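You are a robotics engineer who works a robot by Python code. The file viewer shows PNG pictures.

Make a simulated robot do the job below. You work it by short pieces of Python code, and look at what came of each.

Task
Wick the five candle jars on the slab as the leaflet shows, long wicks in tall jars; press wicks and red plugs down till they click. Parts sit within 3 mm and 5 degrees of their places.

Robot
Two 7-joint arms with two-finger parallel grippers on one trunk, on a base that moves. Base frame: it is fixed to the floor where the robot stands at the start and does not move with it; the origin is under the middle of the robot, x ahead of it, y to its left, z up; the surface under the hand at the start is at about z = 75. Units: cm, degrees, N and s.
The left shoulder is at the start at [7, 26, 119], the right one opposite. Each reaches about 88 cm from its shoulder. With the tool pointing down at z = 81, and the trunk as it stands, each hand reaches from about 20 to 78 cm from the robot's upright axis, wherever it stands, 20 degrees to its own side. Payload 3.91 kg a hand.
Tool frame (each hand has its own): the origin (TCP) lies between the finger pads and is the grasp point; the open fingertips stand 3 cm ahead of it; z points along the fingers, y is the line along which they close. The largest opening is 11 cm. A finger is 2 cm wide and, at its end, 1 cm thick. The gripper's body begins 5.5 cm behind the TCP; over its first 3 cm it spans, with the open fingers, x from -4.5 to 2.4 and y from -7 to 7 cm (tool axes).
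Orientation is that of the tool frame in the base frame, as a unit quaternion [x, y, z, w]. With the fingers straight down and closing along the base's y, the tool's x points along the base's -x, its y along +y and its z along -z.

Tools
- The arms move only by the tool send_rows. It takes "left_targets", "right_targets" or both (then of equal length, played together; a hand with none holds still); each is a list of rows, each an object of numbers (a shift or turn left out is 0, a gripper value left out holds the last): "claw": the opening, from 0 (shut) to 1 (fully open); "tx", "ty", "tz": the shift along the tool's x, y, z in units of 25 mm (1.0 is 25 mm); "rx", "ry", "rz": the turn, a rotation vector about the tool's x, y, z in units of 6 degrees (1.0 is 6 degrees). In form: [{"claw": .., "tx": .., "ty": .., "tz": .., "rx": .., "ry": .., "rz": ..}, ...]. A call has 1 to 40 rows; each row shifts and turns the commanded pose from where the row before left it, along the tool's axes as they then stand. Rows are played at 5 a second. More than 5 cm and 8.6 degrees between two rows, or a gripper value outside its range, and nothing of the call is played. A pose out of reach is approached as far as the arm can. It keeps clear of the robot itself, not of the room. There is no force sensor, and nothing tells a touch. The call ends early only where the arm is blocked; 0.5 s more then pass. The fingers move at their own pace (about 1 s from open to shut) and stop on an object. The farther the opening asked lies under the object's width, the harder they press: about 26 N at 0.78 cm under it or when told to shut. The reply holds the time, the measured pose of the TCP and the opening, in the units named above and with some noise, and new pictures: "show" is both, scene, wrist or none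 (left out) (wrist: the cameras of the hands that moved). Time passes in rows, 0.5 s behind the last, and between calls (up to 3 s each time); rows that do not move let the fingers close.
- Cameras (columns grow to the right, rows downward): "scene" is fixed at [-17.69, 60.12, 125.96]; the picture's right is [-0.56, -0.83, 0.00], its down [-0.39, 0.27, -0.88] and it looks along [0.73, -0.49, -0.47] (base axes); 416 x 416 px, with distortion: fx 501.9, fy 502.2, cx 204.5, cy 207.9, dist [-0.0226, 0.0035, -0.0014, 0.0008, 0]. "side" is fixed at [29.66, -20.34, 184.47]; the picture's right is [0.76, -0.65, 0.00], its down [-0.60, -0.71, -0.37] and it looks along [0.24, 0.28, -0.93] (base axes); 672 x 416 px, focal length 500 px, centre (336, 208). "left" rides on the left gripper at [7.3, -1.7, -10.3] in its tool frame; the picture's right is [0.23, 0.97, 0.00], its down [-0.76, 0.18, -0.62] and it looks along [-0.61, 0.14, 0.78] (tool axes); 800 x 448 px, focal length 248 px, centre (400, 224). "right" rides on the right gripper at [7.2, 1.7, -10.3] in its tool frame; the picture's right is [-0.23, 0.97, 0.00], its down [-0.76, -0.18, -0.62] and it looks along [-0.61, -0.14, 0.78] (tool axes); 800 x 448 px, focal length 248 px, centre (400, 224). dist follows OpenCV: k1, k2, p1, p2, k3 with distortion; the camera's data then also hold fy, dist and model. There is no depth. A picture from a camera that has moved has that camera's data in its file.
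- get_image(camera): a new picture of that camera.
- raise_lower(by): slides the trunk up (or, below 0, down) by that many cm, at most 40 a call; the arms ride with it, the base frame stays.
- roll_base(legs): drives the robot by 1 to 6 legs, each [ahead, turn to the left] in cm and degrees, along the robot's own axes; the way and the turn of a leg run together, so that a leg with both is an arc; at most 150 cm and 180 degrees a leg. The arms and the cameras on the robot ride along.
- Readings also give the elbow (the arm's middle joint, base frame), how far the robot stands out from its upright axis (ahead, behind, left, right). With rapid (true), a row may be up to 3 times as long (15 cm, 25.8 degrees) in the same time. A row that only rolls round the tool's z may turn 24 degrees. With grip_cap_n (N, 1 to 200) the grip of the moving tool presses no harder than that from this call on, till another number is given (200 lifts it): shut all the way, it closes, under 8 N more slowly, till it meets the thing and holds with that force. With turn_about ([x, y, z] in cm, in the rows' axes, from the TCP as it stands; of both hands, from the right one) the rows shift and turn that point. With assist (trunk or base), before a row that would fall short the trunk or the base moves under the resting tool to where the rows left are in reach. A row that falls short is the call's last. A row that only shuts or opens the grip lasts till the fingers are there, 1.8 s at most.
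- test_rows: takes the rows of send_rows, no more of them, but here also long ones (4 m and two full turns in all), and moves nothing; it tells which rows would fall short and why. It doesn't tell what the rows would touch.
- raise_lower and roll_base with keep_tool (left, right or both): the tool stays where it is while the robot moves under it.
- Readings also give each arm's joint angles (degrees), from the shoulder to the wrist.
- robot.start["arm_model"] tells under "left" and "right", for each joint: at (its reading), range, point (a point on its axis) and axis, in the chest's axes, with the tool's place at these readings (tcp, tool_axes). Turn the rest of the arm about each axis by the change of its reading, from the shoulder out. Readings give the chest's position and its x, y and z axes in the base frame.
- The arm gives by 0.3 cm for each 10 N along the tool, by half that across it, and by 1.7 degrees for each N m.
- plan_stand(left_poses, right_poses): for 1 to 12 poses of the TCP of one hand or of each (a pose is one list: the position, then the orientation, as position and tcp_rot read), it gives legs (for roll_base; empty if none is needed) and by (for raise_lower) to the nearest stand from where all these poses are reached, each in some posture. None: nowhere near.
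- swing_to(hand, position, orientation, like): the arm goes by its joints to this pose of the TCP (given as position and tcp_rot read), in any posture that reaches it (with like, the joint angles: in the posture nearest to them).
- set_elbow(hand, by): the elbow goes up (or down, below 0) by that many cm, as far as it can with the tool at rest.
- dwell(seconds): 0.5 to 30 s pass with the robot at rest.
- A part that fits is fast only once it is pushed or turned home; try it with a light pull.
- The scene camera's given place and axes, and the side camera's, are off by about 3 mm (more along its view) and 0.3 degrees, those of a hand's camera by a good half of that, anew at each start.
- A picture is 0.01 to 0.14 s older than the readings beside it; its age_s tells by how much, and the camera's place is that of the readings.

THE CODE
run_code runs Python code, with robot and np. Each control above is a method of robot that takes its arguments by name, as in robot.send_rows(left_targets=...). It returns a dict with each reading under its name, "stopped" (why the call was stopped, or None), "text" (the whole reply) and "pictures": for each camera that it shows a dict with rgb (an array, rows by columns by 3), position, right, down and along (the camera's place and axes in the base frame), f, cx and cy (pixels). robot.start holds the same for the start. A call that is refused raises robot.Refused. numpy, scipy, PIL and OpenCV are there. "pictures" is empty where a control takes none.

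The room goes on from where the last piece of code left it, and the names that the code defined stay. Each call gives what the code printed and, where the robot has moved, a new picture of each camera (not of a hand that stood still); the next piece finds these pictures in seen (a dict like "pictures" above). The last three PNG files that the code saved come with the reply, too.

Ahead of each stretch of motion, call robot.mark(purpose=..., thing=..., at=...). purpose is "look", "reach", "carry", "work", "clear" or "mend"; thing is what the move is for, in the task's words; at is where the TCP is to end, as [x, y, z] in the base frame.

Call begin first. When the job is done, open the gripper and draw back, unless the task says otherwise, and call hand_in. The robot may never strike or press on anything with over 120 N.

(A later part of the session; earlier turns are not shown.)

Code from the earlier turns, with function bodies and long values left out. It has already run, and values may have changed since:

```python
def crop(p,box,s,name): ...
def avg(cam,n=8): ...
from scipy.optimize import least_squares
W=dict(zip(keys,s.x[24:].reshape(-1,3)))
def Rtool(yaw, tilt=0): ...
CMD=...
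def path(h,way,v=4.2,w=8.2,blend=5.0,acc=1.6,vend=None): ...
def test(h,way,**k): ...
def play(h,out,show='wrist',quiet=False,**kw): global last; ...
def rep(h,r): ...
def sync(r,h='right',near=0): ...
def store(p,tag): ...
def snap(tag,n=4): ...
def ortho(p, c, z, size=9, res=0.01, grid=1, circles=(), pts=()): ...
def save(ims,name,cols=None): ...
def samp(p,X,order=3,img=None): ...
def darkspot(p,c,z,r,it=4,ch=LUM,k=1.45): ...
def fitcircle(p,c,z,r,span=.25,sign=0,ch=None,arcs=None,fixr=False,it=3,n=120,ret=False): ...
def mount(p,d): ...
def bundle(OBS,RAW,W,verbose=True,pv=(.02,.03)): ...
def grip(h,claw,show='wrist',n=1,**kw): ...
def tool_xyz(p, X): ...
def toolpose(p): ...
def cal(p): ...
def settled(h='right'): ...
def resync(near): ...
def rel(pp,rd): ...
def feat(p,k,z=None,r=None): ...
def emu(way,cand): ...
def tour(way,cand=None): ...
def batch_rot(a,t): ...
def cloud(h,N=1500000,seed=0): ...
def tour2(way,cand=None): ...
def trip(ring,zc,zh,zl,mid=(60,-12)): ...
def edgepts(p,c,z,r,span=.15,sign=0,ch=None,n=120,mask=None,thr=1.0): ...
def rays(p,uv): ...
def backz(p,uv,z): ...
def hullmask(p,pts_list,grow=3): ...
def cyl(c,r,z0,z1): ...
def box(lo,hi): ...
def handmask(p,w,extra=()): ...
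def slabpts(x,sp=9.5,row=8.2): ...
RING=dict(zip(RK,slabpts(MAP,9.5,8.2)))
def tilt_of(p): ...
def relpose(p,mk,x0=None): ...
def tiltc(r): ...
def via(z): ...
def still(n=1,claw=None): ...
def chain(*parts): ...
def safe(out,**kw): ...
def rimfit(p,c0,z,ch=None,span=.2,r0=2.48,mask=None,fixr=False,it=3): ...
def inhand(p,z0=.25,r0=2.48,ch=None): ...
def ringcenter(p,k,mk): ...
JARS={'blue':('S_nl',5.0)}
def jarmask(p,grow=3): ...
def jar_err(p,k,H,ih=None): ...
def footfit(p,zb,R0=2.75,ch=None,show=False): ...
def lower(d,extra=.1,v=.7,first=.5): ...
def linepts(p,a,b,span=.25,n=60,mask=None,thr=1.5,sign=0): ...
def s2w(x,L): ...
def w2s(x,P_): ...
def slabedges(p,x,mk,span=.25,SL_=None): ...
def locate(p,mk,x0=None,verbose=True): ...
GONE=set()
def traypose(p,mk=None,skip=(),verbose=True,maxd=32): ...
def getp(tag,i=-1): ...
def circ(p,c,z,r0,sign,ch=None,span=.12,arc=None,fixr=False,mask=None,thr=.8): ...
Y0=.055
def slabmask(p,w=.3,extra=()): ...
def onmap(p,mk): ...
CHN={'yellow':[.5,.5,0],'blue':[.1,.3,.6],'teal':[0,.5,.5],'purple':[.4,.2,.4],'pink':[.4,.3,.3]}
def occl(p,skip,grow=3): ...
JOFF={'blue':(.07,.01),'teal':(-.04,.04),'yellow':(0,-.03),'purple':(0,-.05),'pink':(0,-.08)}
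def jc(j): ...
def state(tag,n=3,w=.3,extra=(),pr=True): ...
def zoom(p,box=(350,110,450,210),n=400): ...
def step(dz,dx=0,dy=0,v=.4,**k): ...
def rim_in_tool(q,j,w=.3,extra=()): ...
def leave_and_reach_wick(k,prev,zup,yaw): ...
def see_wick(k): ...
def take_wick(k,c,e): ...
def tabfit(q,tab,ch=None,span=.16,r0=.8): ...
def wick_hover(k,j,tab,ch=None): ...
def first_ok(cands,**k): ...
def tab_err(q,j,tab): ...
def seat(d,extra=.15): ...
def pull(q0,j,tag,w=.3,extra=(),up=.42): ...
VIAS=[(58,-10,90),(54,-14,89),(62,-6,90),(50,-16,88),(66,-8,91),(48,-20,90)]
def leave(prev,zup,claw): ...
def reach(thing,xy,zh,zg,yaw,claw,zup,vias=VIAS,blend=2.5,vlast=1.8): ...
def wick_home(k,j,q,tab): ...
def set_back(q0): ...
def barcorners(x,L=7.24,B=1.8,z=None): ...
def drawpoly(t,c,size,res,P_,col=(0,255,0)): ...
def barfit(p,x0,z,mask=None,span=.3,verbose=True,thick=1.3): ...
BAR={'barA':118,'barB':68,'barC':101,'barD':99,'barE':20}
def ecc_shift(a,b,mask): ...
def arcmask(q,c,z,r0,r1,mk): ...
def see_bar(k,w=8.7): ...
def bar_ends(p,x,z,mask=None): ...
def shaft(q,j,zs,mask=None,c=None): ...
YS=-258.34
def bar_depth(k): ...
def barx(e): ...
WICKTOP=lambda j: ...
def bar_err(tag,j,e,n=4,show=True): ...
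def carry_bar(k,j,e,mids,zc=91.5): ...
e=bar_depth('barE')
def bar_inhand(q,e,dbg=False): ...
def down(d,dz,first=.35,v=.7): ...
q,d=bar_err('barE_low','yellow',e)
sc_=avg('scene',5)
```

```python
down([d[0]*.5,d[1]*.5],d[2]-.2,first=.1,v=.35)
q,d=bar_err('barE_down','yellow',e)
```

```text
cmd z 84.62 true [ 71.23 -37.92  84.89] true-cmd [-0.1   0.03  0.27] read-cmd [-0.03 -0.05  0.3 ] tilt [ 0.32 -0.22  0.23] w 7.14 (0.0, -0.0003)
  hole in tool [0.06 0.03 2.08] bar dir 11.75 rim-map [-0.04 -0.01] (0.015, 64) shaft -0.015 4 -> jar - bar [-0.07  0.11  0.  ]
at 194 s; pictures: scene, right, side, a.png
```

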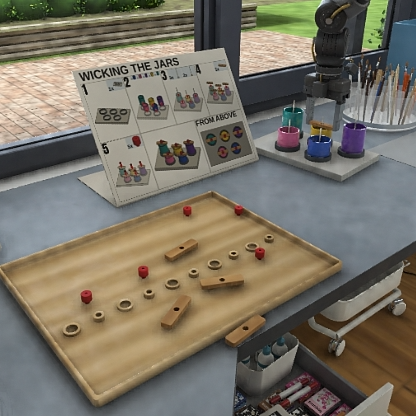

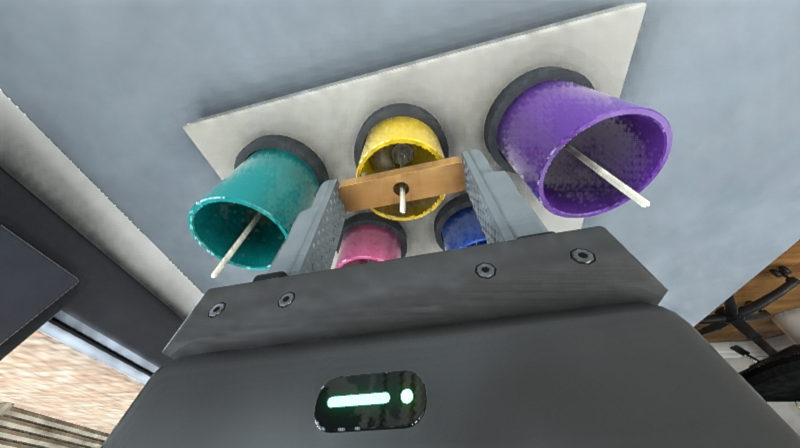

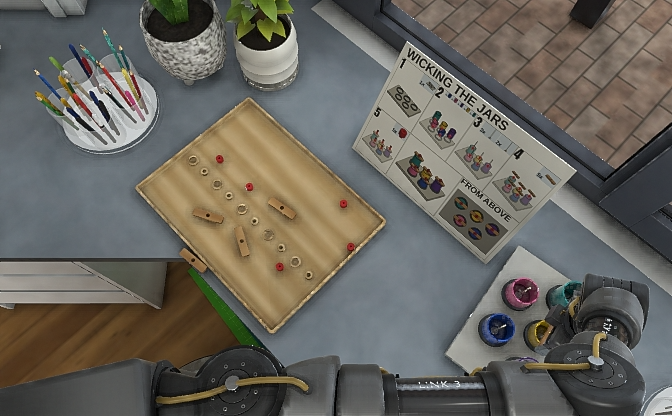

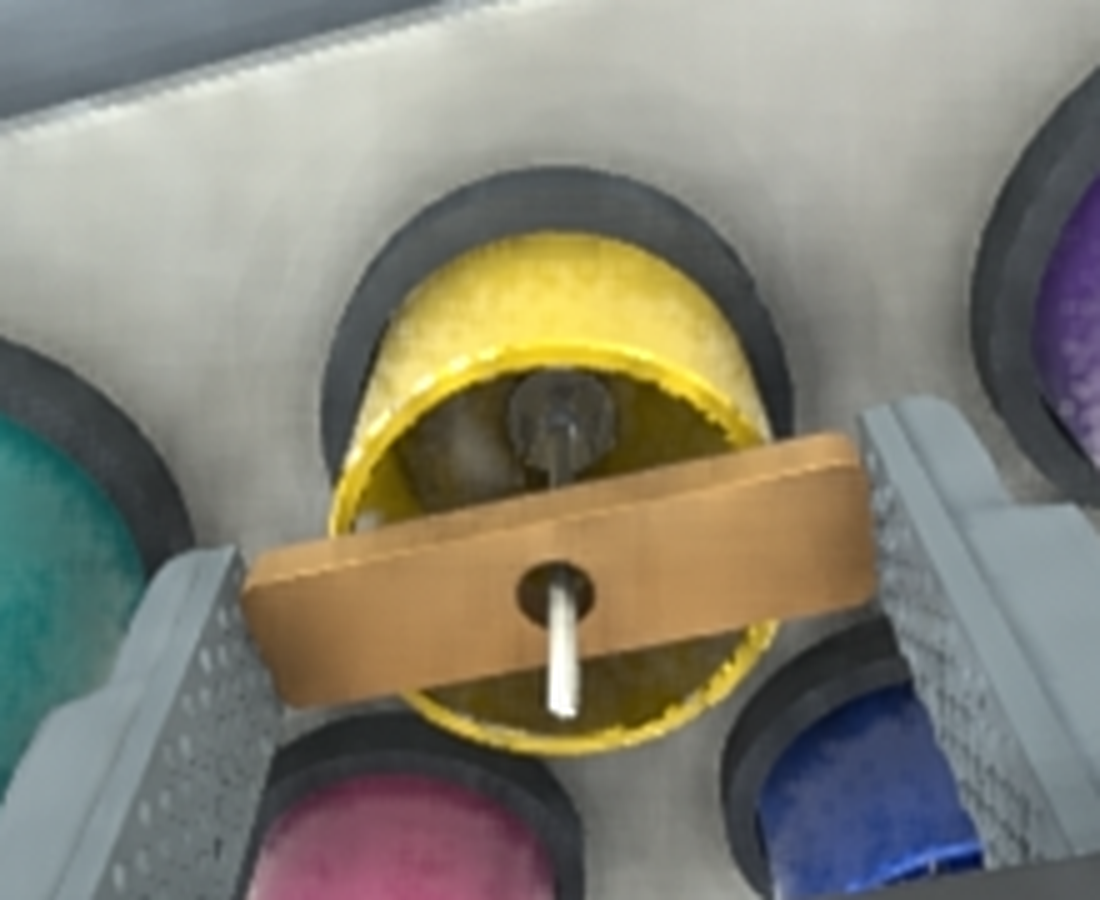

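```python
def tipfit(q,j,c,ztop=None):
    """xy of the wick from its tip, whose height is known"""
    z=WICKTOP(j) if ztop is None else ztop; c=np.array(c,float); dd=c-q['position'][:2]; dd/=np.linalg.norm(dd); nn=np.array([-dd[1],dd[0]])
    for it in range(2):
        s=np.linspace(-.45,.45,73); X=np.c_[c[0]-dd[0]*.2+nn[0]*s,c[1]-dd[1]*.2+nn[1]*s,0*s+z]
        v=np.mean([samp(q,X+np.r_[dd*a,0]) for a in(-.08,0,.08)],0).min(1); g=v-np.linspace(v[:8].mean(),v[-8:].mean(),73); w=np.clip((g/np.percentile(g,85)-.3)/.4,0,1); c=c+nn*(w*s).sum()/w.sum()
        s=np.linspace(-.3,.55,69); X=np.c_[c[0]+dd[0]*s,c[1]+dd[1]*s,0*s+z]; v=np.mean([samp(q,X+np.r_[nn*a,0]) for a in(-.04,0,.04)],0).min(1)
        hi,lo=v[:15].mean(),v[-10:].mean(); edge=s[0]+np.clip((v-lo)/(hi-lo),0,1).sum()*(s[1]-s[0]); c=c+dd*(edge-.14)
    return c
for tg_ in ['barE_low','barE_down']:
    qq=getp(tg_); qq=onmap(qq,slabmask(qq,7.1,barx(e))); h,da,x=bar_inhand(qq,e)
    f=rimfit(qq,jc('yellow'),82.02,mask=handmask(qq,7.1,barx(e)),span=.22,ch=CHN['yellow'])
    print('hole',x[:2],'tip',tipfit(qq,'yellow',jc('yellow')),'rim',f, 'ring',RING['S_mr'])
```

```text
slab [71.291, -37.691, 11.63, 78.121] res 0.010 n 206
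hole [ 71.17 -37.91] tip [ 71.18 -37.82] rim (array([ 71.19, -37.82]), np.float64(2.529591269426187), 0.008, 57) ring [ 71.21 -37.76]
slab [71.432, -37.695, 11.665, 78.093] res 0.012 n 205
hole [ 71.22 -37.97] tip [ 71.13 -37.84] rim (array([ 71.13, -37.82]), np.float64(2.515282862625393), 0.017, 64) ring [ 71.21 -37.76]
at 194 s; pictures: none, as the robot has not moved
```

```python
def hole_vs_wick(q,j,e):
    h,da,x=bar_inhand(q,e); H=77.02+JARS[j][1]; t=tipfit(q,j,jc(j)); f=rimfit(q,jc(j),H,mask=handmask(q,7.1,barx(e)),span=.22,ch=CHN[j],fixr=True)
    t_,R_=toolpose(q); b=t_+R_@(h+[0,0,.8]); d=np.r_[(t+f[0])/2-x[:2],H-b[2]]
    print('  tip - hole',t-x[:2],'rim - hole',f[0]-x[:2],'dz %.2f'%d[2],'dir %.2f'%(x[2]%180),'jar off ring',(t+f[0])/2-RING[JARS[j][0]]); return d
P0=CMD['right']['p'].copy()
play('right',path('right',[(P0+[0,0,.36],None,None),(P0+[-.08,.12,.36],None,None),(P0+[-.08,.12,.16],None,None)],v=.25,blend=.05,acc=.3),show='none',quiet=True)
q=state('barE_adj',4,7.1,barx(e)); d=hole_vs_wick(q,'yellow',e); save([zoom(q,(290,70,510,250),1100)],'a.png')
```

```text
cmd z 84.78 true [ 71.14 -37.76  84.91] true-cmd [-0.11  0.06  0.13] read-cmd [ 0.   -0.04  0.03] tilt [ 0.28 -0.02  0.28] w 7.14 (0.0, -0.0001)
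  tip - hole [ 0.06 -0.01] rim - hole [ 0.08 -0.01] dz -0.01 dir 11.79 jar off ring [-0.06 -0.08]
at 194 s; pictures: scene, side, a.png
```

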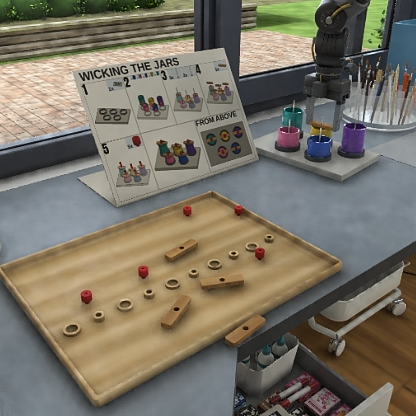

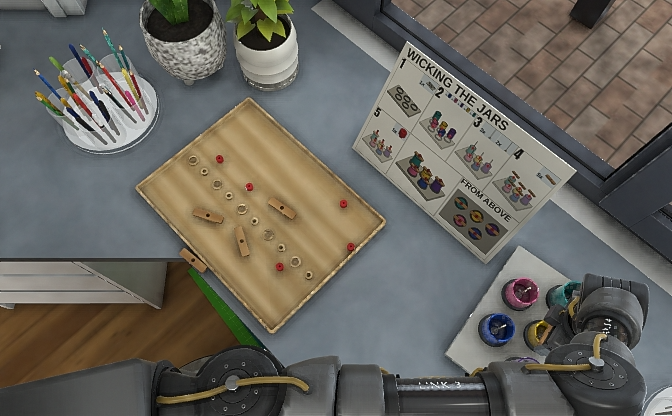

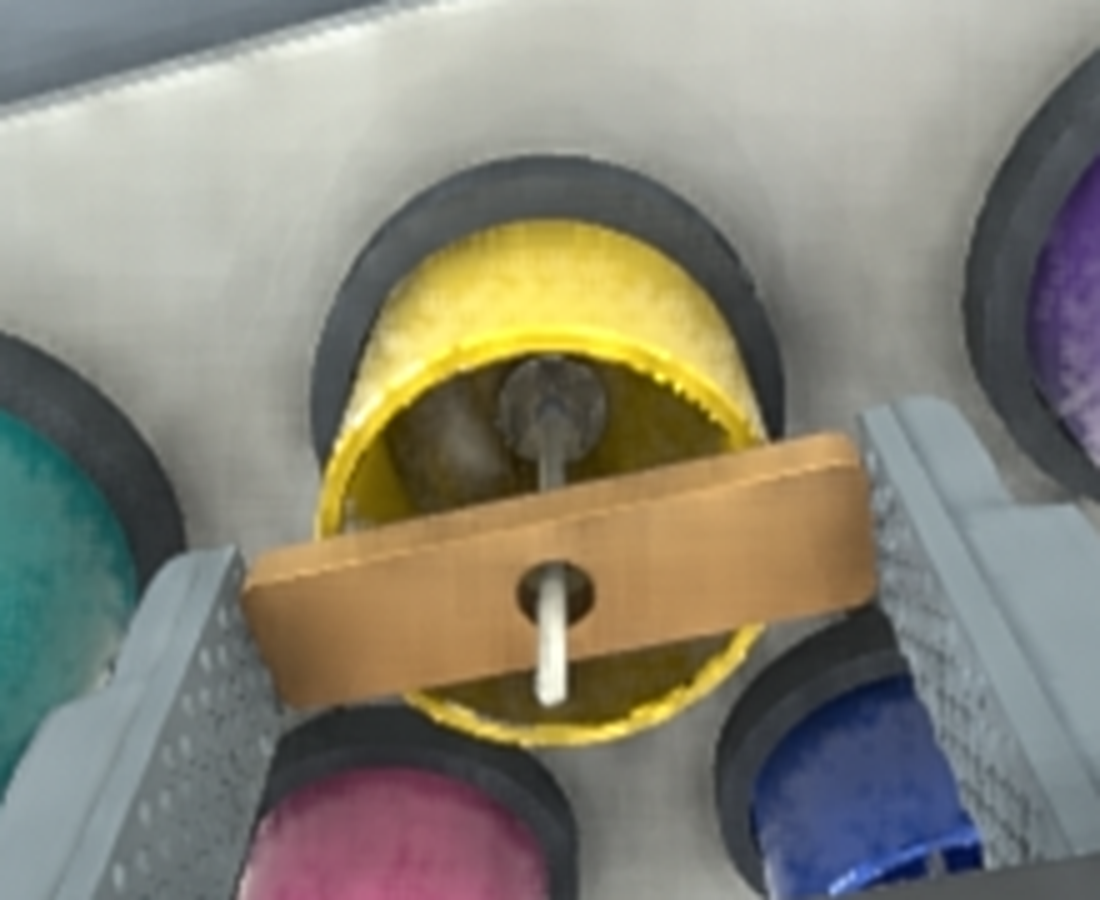

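```python
DONEBAR=['yellow']
def jarmask(p,grow=3):
    L=[cyl(RING[k],2.9,77,77.1+h) for k,h in JARS.values()]
    for j in DONEBAR:
        H=77.02+JARS[j][1]; x=np.r_[jc(j),11.66]; L+= [np.vstack([barcorners(x,z=H),barcorners(x,z=H+.8)]),cyl(jc(j),.9,H,H+2.8)]
    return hullmask(p,L,grow)
leave('bar',91.5,.72)
k='barC'; r=reach('bar',W[k][:2]+[.08,-.1],85,78.75,BAR[k]-270,.79,91.5,vlast=1.6)
e,da=see_bar(k); e=bar_depth(k)
```

```text
path 0 22 rows
t 199.8 pos [48.21, 20.21, 78.54] err [-0.02 -0.03 -0.21] rot err [0.1  0.13 0.11] w 8.64 q [  74   43 -104   93  -66  -13    6] elb [ 56   1 115] cz 123.91
traypose [-0.121, 0.002, 0.012, -0.04, -0.021, 0.005] [('plug1', [-0.1, 0.0]), ('plug2', [-0.0, 0.2]), ('barC', [-0.0, 0.0]), ('ring1', [0.2, -0.2])]
bar [48.15, 20.34, 104.35] edge at 0.90 res 0.009 n 60
hole in tool [0.05 0.02 1.9 ] angle -0.24 true-cmd [-0.12  0.1  -0.06] [-0.01  0.18  0.22]
half lengths [ 3.56 -3.58] hole in tool [0.   0.   1.98]
at 200 s; pictures: scene, right, side, a.png
```

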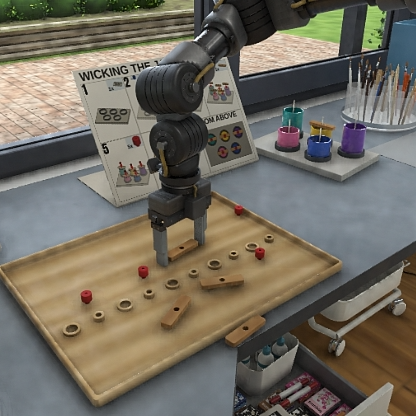

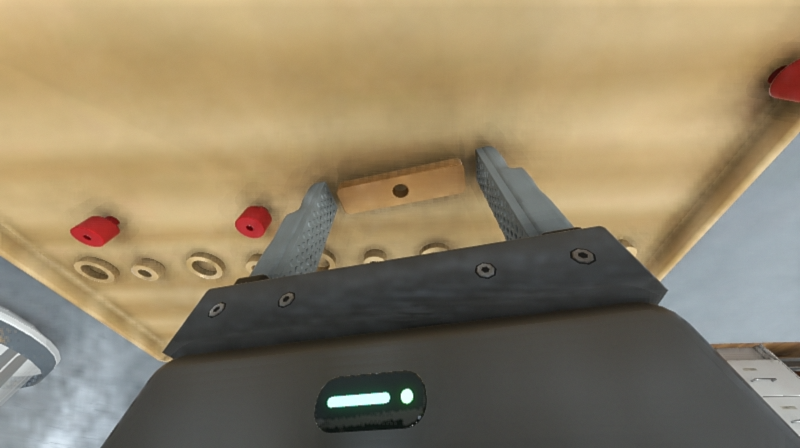

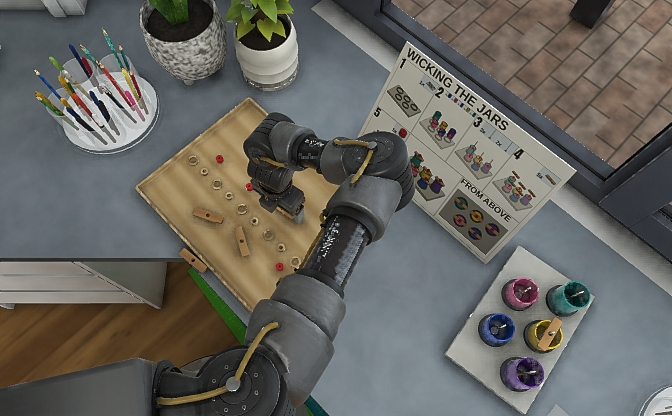

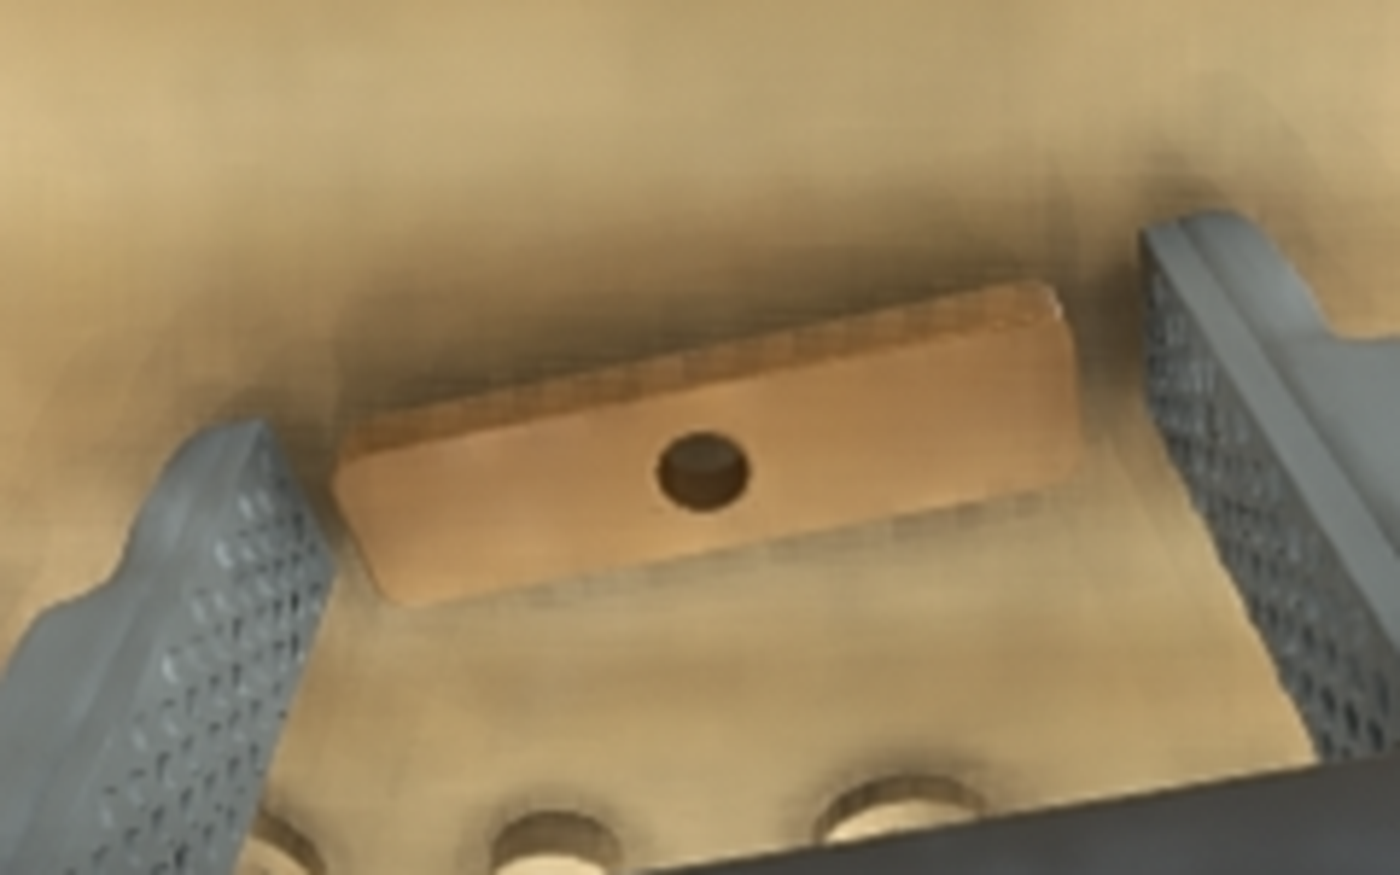

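```python
e=np.array([.03,.01,1.94])
r=carry_bar('barC','teal',e,[[(61,-11,89),(71,-25,91.5)],[(57,-14,88),(70,-25,91)]])
q,d=bar_err('barC_hover','teal',e)
```

```text
t 200.8 pos [48.2, 20.2, 78.53] err [-0.03 -0.04 -0.22] rot err [0.21 0.14 0.11] w 7.14 q [  74   43 -103   93  -66  -13    6] elb [ 56   1 115] cz 123.91
path 0 21 rows
t 205.6 pos [80.33, -36.01, 90.69] err [-0.18 -0.15  0.13] rot err [-0.22 -0.27 -0.05] w 7.14 q [  63   90 -103   32  -66   32    0] elb [ 57 -29 122] cz 124.52
  cmd z 90.56 true [ 80.27 -35.84  90.63] true-cmd [-0.24  0.02  0.07] read-cmd [-0.18 -0.15  0.13] tilt [-0.12 -0.22  0.05] w 7.14 (-0.0002, 0.0002)
  hole in tool [0.03 0.01 1.94] bar dir 11.29 rim-map [-0.02  0.01] (0.02, 61) shaft 0.018 19 -> jar - bar [ 0.15 -0.02 -3.37]
at 206 s; pictures: scene, right, side, a.png
```

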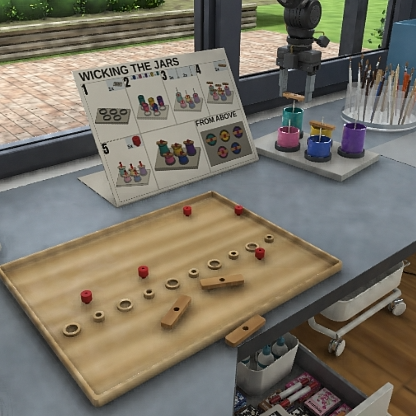

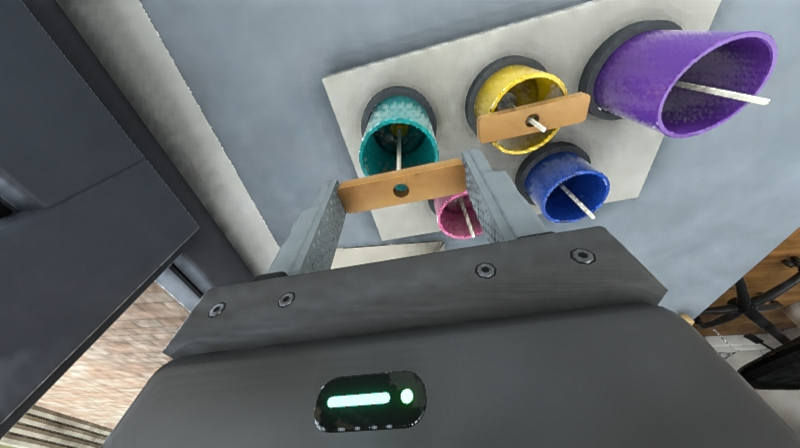

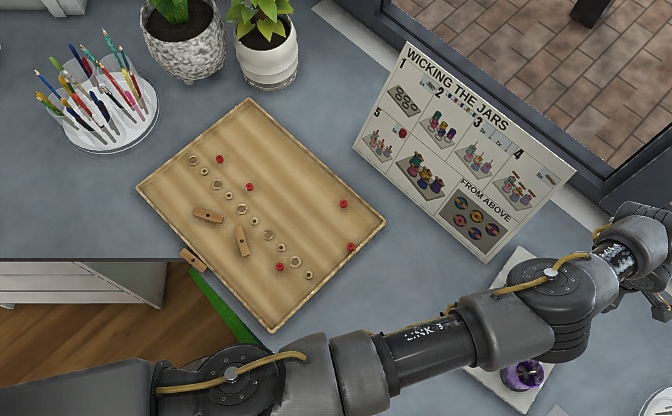

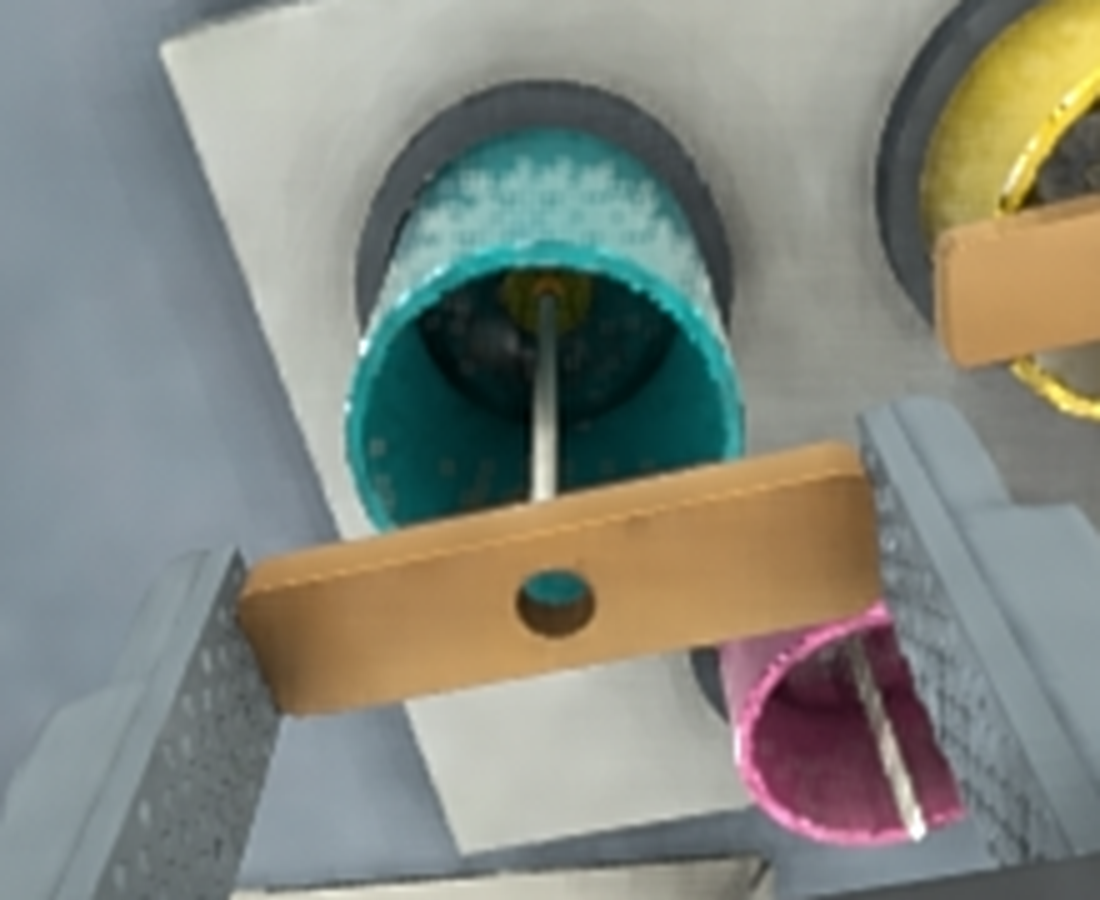

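```python
def lay_bar(k,j,e,d,gain=1.0):
    down([d[0]*gain,d[1]*gain],d[2]+.55)
    q=state(k+'_low',4,7.1,barx(e)); d=hole_vs_wick(q,j,e)
    if np.hypot(*d[:2])>.25: save([zoom(q,(290,70,510,250),1100)],'a.png'); print('CHECK'); return q,d
    down(d,d[2]-.1,first=.15,v=.3)
    q=state(k+'_down',4,7.1,barx(e)); d=hole_vs_wick(q,j,e); save([zoom(q,(290,70,510,250),1100)],'a.png'); return q,d
q,d=lay_bar('barC','teal',e,d,.6)
```

```text
cmd z 87.74 true [ 80.39 -35.76  87.82] true-cmd [-0.21  0.12  0.08] read-cmd [-0.11  0.04  0.07] tilt [-0.09 -0.2   0.15] w 7.14 (-0.0002, 0.0002)
  tip - hole [ 0.04 -0.06] rim - hole [ 0.06 -0.1 ] dz -0.56 dir 11.32 jar off ring [-0.11 -0.04]
  cmd z 87.08 true [ 80.53 -35.85  87.22] true-cmd [-0.12  0.11  0.14] read-cmd [-0.02 -0.06  0.1 ] tilt [-0.07 -0.16  0.1 ] w 7.14 (0.0, 0.0002)
  tip - hole [-0.11 -0.01] rim - hole [-0.1  -0.03] dz 0.04 dir 11.21 jar off ring [-0.09 -0.05]
at 208 s; pictures: scene, right, side, a.png
```

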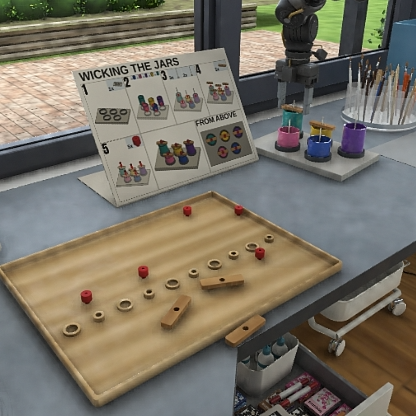

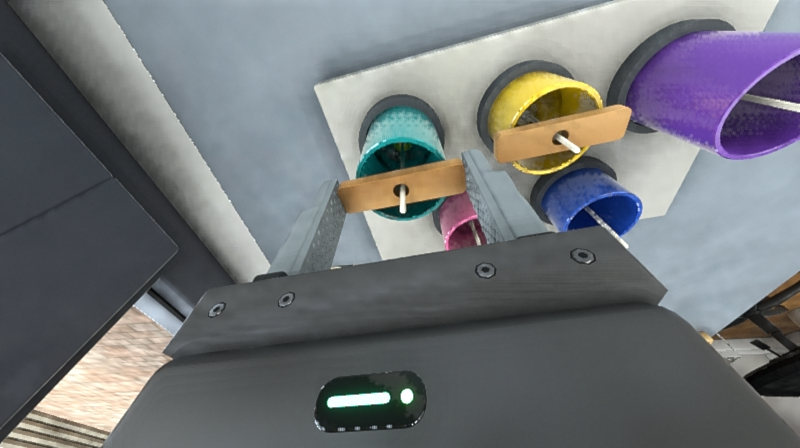

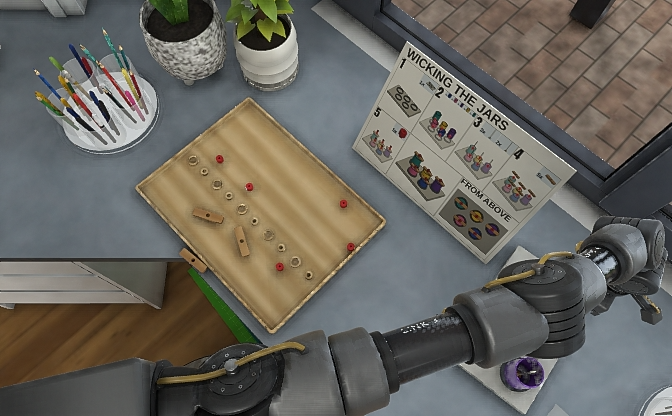

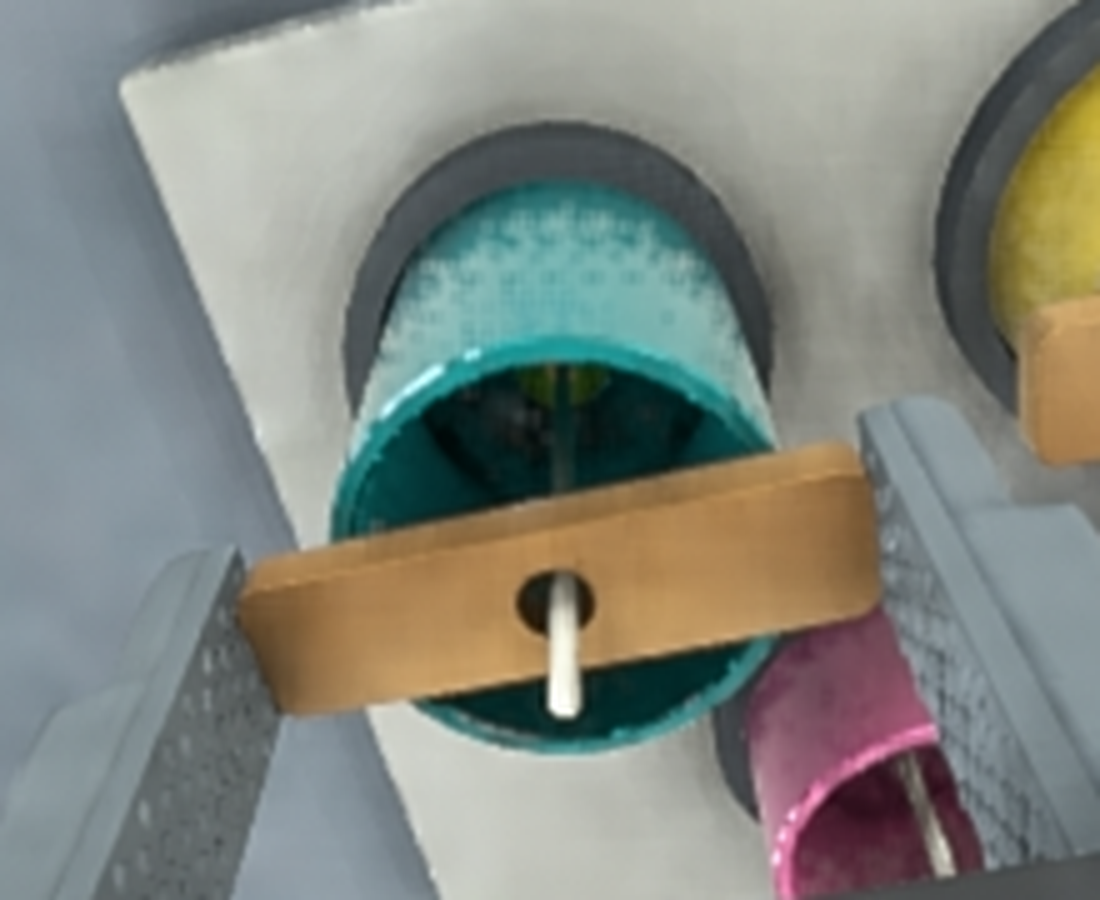

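```python
def nudge(k,j,e,d,g=.8):
    step(.08,d[0]*g,d[1]*g,v=.2); q=state(k+'_adj',4,7.1,barx(e)); return q,hole_vs_wick(q,j,e)
q,d=nudge('barC','teal',e,d)
if np.hypot(*d[:2])<.09 and abs(d[2])<.15:
    DONEBAR.append('teal'); leave('bar',92,.72)
    k='barB'; r=reach('bar',W[k][:2]+[.08,-.1],85,78.8,BAR[k]-270,.79,92,vlast=1.6)
    e1,da=see_bar(k); e2=bar_depth(k)
```

```text
cmd z 87.16 true [ 80.39 -35.88  87.31] true-cmd [-0.18  0.09  0.15] read-cmd [-0.06  0.02  0.15] tilt [-0.07 -0.31  0.05] w 7.14 (0.0001, 0.0001)
  tip - hole [0.02 0.07] rim - hole [0.05 0.01] dz -0.05 dir 11.27 jar off ring [-0.12 -0.04]
path 0 24 rows
t 215.0 pos [36.17, 19.81, 78.89] err [-0.13  0.05  0.09] rot err [-0.17 -0.32 -0.1 ] w 8.64 q [  79   32 -114  108  -64  -18   67] elb [ 53   7 116] cz 123.68
traypose [-0.144, 0.065, 0.161, -0.079, -0.012, -0.106] [('plug1', [-0.1, -0.2]), ('plug2', [-0.2, 0.1]), ('barB', [-0.0, 0.1]), ('ring1', [0.2, -0.2]), ('ring2', [0.1, -0.0]), ('ring3', [0.1, 0.1])]
bar [36.22, 19.85, 69.36] edge at 0.90 res 0.006 n 60
hole in tool [ 0.17 -0.01  2.01] angle -0.00 true-cmd [-0.24  0.15  0.01] [-0.13 -0.27 -0.11]
half lengths [ 3.56 -3.54] hole in tool [ 0.16 -0.01  2.01]
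at 215 s; pictures: scene, right, side, a.png
```

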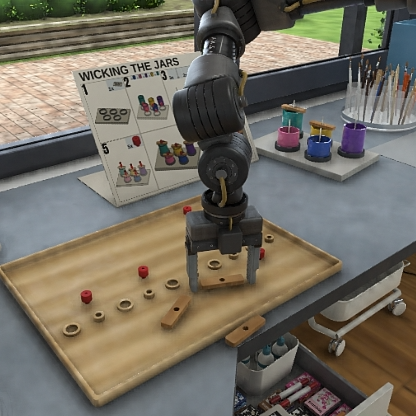

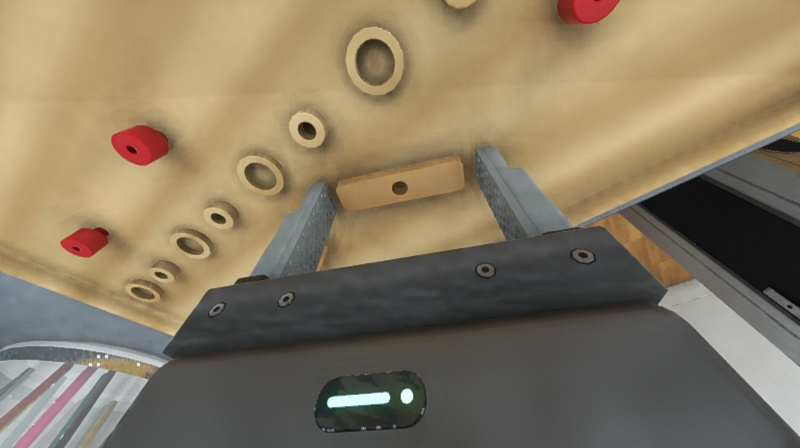

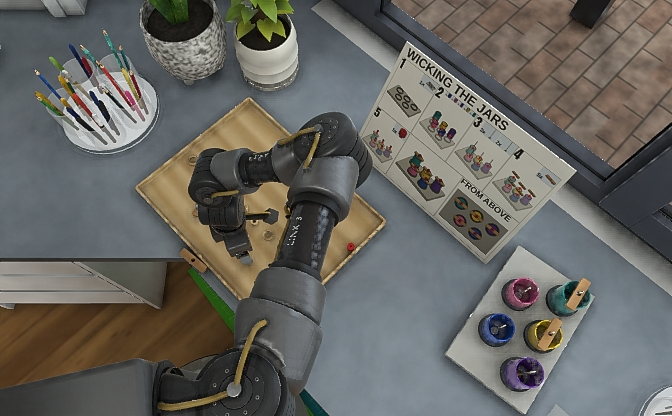

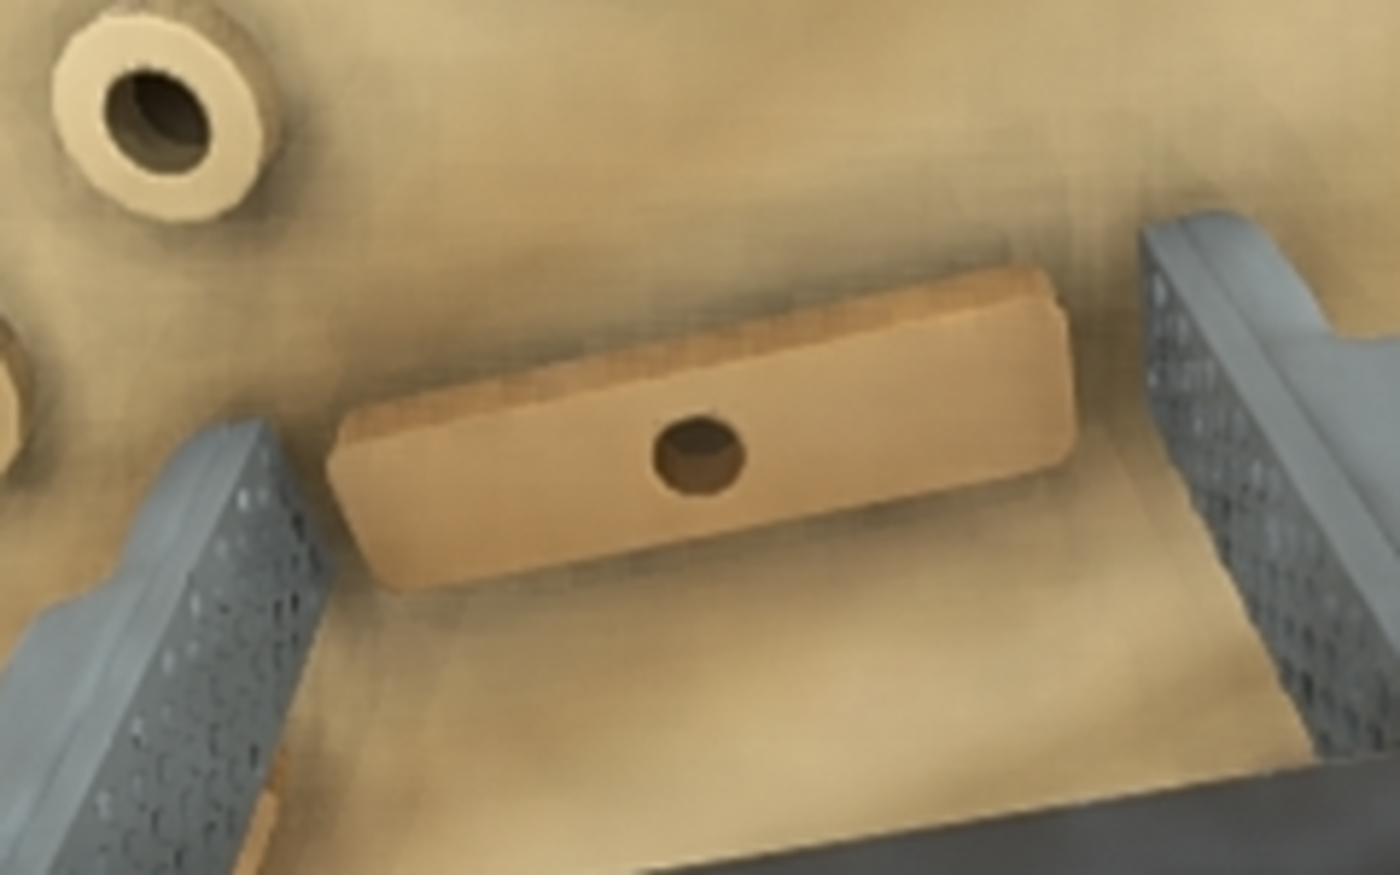

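```python
JOFF['teal']=(-.1,-.04); JOFF['yellow']=(-.06,-.08)
e=(e1+e2)/2
r=carry_bar('barB','purple',e,[[(54,-13,89),(59,-29,91.5)],[(51,-14,88),(57,-29,91)]])
q,d=bar_err('barB_hover','purple',e)
```

```text
t 216.2 pos [36.21, 19.83, 78.93] err [-0.09  0.07  0.13] rot err [ 0.09 -0.13 -0.1 ] w 7.16 q [  79   32 -114  108  -64  -18   67] elb [ 53   7 116] cz 123.68
path 0 21 rows
t 220.8 pos [61.87, -39.63, 90.66] err [-0.08 -0.04  0.03] rot err [-0.22 -0.27  0.27] w 7.16 q [  77  126 -106   95  -63    5   19] elb [ 42 -46 128] cz 124.06
  cmd z 90.63 true [ 61.87 -39.51  90.63] true-cmd [-0.08  0.08 -0.  ] read-cmd [-0.08 -0.04  0.03] tilt [-0.25 -0.15  0.25] w 7.16 (0.0, 0.0002)
  hole in tool [0.18 0.03 2.01] bar dir 12.29 rim-map [-0.   -0.04] (0.016, 61) shaft 0.004 22 -> jar - bar [ 0.04 -0.09 -3.3 ]
at 221 s; pictures: scene, right, side, a.png
```

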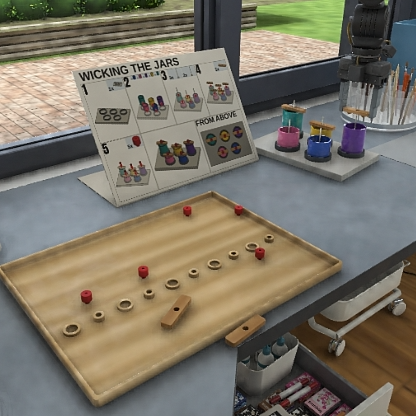

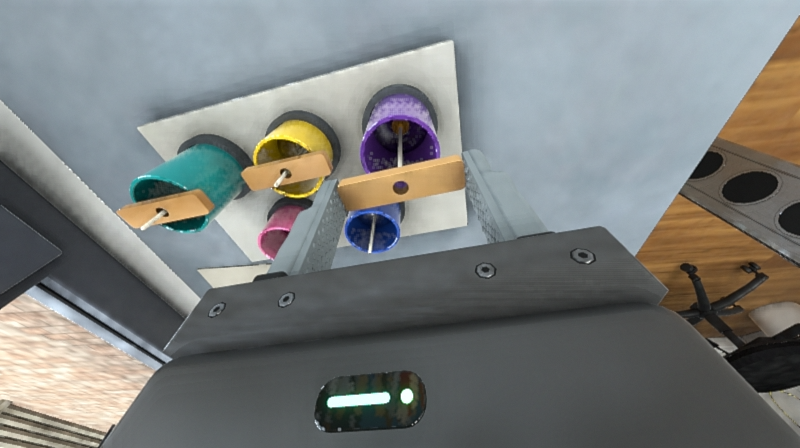

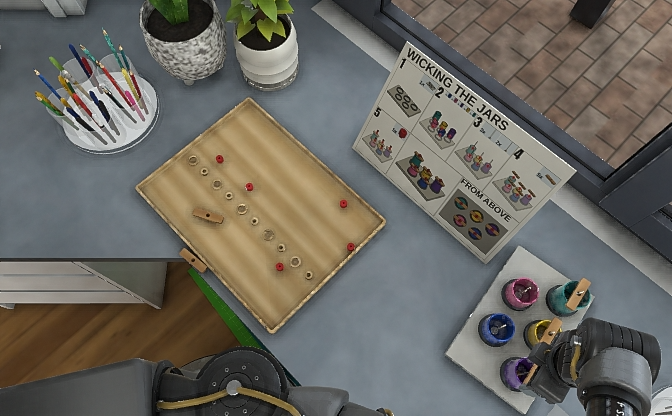

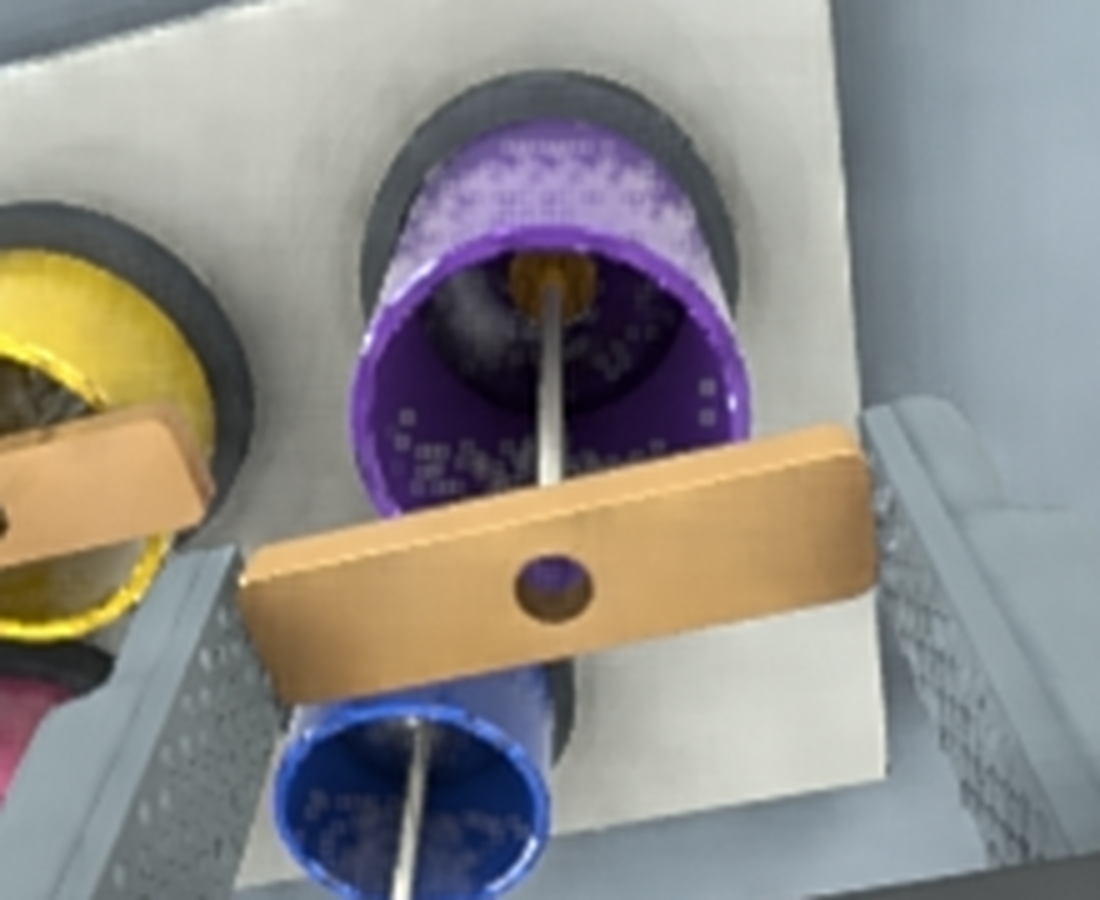

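```python
import inspect
print(e,d,CMD['right'])
q,d=lay_bar('barB','purple',e,d)
print(d)
```

```text
[ 0.16 -0.01  2.01] [ 0.04 -0.09 -3.3 ] {'p': array([ 61.95, -39.59,  90.63]), 'R': Rotation.from_matrix(array([[ 0.2 , -0.98,  0.  ],
                            [-0.98, -0.2 , -0.  ],
                            [ 0.  ,  0.  , -1.  ]])), 'yaw': -258.34, 'claw': 0.0}
  cmd z 87.88 true [ 61.96 -39.6   87.88] true-cmd [-0.03  0.08 -0.  ] read-cmd [-0.03 -0.17  0.02] tilt [-0.19 -0.23  0.25] w 7.16 (-0.0001, 0.0002)
  tip - hole [-0.08  0.05] rim - hole [-0.06 -0.  ] dz -0.55 dir 12.13 jar off ring [-0.01 -0.09]
  cmd z 87.23 true [ 61.91 -39.58  87.29] true-cmd [-0.01  0.07  0.06] read-cmd [-0.02  0.02  0.06] tilt [-0.19 -0.11  0.28] w 7.16 (0.0, 0.0002)
  tip - hole [ 0.02 -0.02] rim - hole [ 0.03 -0.03] dz 0.03 dir 12.13 jar off ring [ 0.01 -0.12]
[ 0.02 -0.03  0.03]
at 223 s; pictures: scene, right, side, a.png
```

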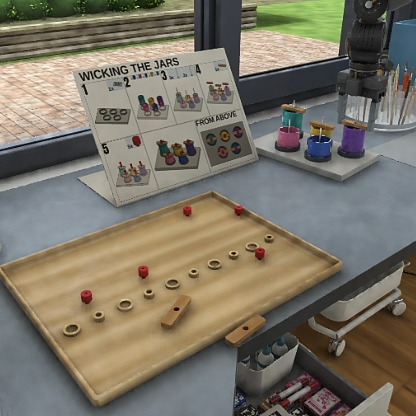

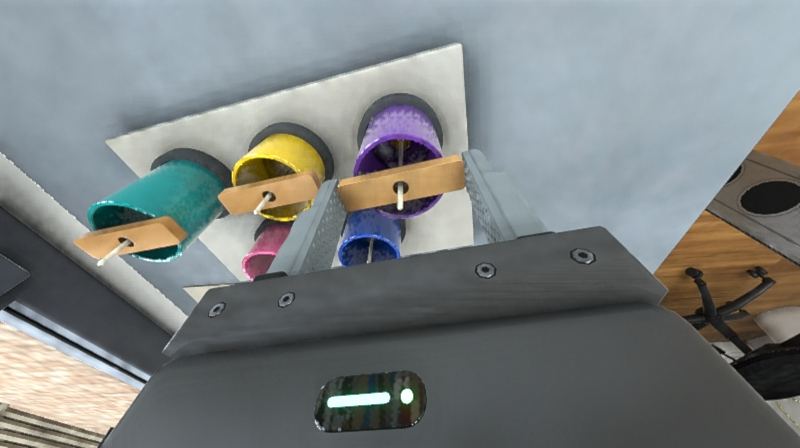

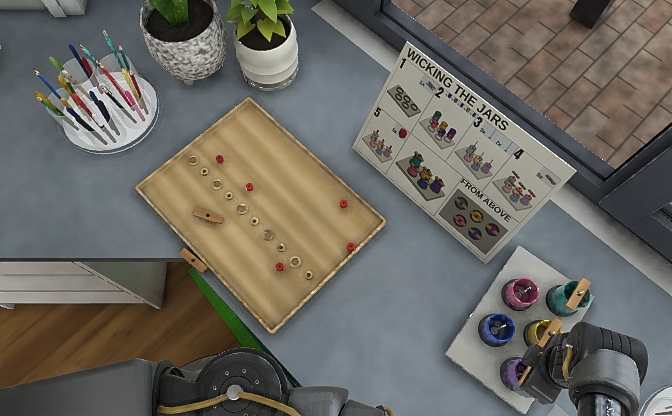

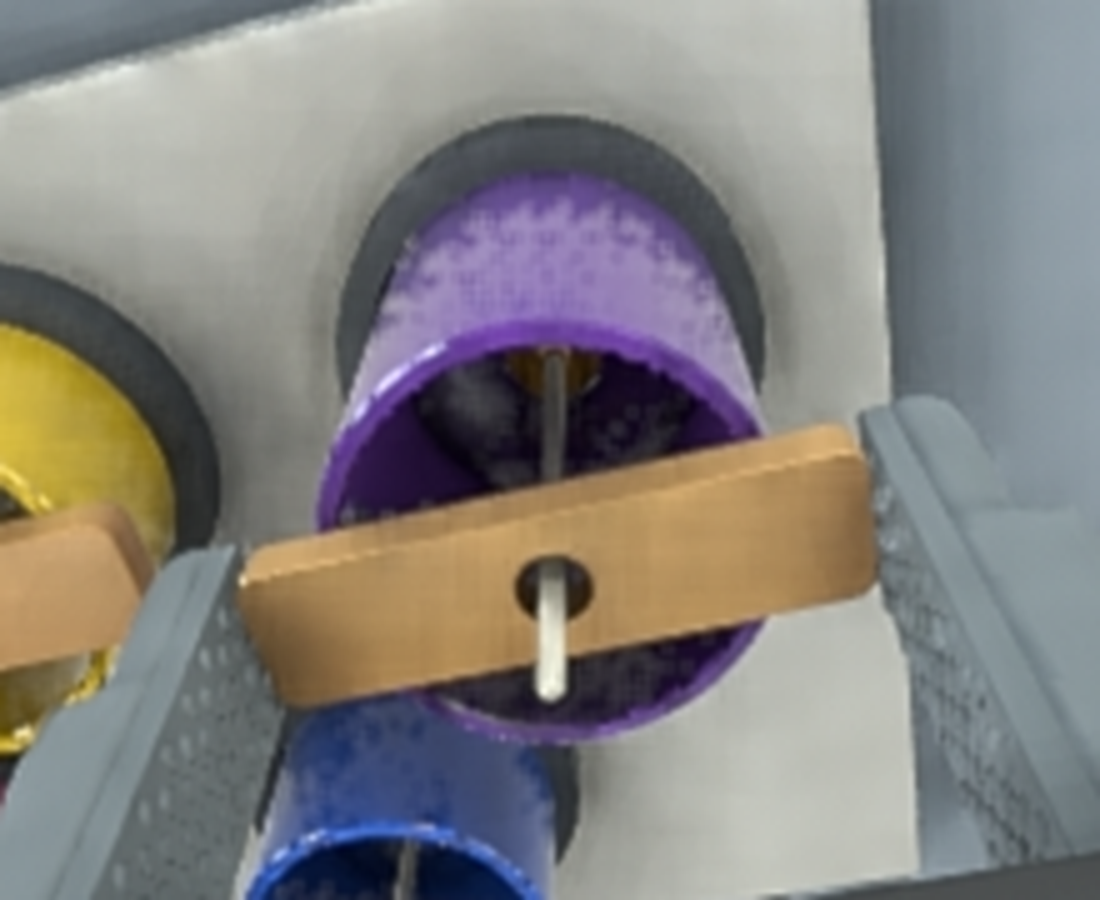

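```python
print(VIAS, W['barA'],BAR['barA'],W['barD'],BAR['barD'])
DONEBAR.append('purple'); leave('bar',92,.72)
k='barA'
r=reach('bar',W[k][:2]+[.08,-.1],85,78.8,BAR[k]-270,.79,92,vlast=1.6)
e,da=see_bar(k); e=bar_depth(k)
```

```text
[(58, -10, 90), (54, -14, 89), (62, -6, 90), (50, -16, 88), (66, -8, 91), (48, -20, 90)] [33.99 29.9  76.79] 122.42336432772882 [25.32 23.45 76.25] 101.4383990960881
path 0 25 rows
t 229.3 pos [33.86, 29.7, 78.78] err [-0.21 -0.1  -0.02] rot err [-0.19 -0.17  0.21] w 8.66 q [  79   19 -111   88  -65   -9    8] elb [ 47  14 116] cz 123.79
traypose [-0.123, 0.012, 0.083, -0.028, -0.009, 0.026] [('plug5', [-0.0, -0.1]), ('barA', [-0.3, -0.1]), ('ring2', [0.1, 0.0]), ('ring3', [-0.1, 0.2]), ('ring4', [0.2, -0.0])]
bar [33.99, 29.88, 122.57] edge at 0.90 res 0.007 n 59
hole in tool [ 0.3  -0.02  2.06] angle -0.09 true-cmd [-0.33 -0.08  0.06] [-0.3  -0.02  0.24]
half lengths [ 3.54 -3.57] hole in tool [ 0.27 -0.03  2.12]
at 229 s; pictures: scene, right, side, a.png
```

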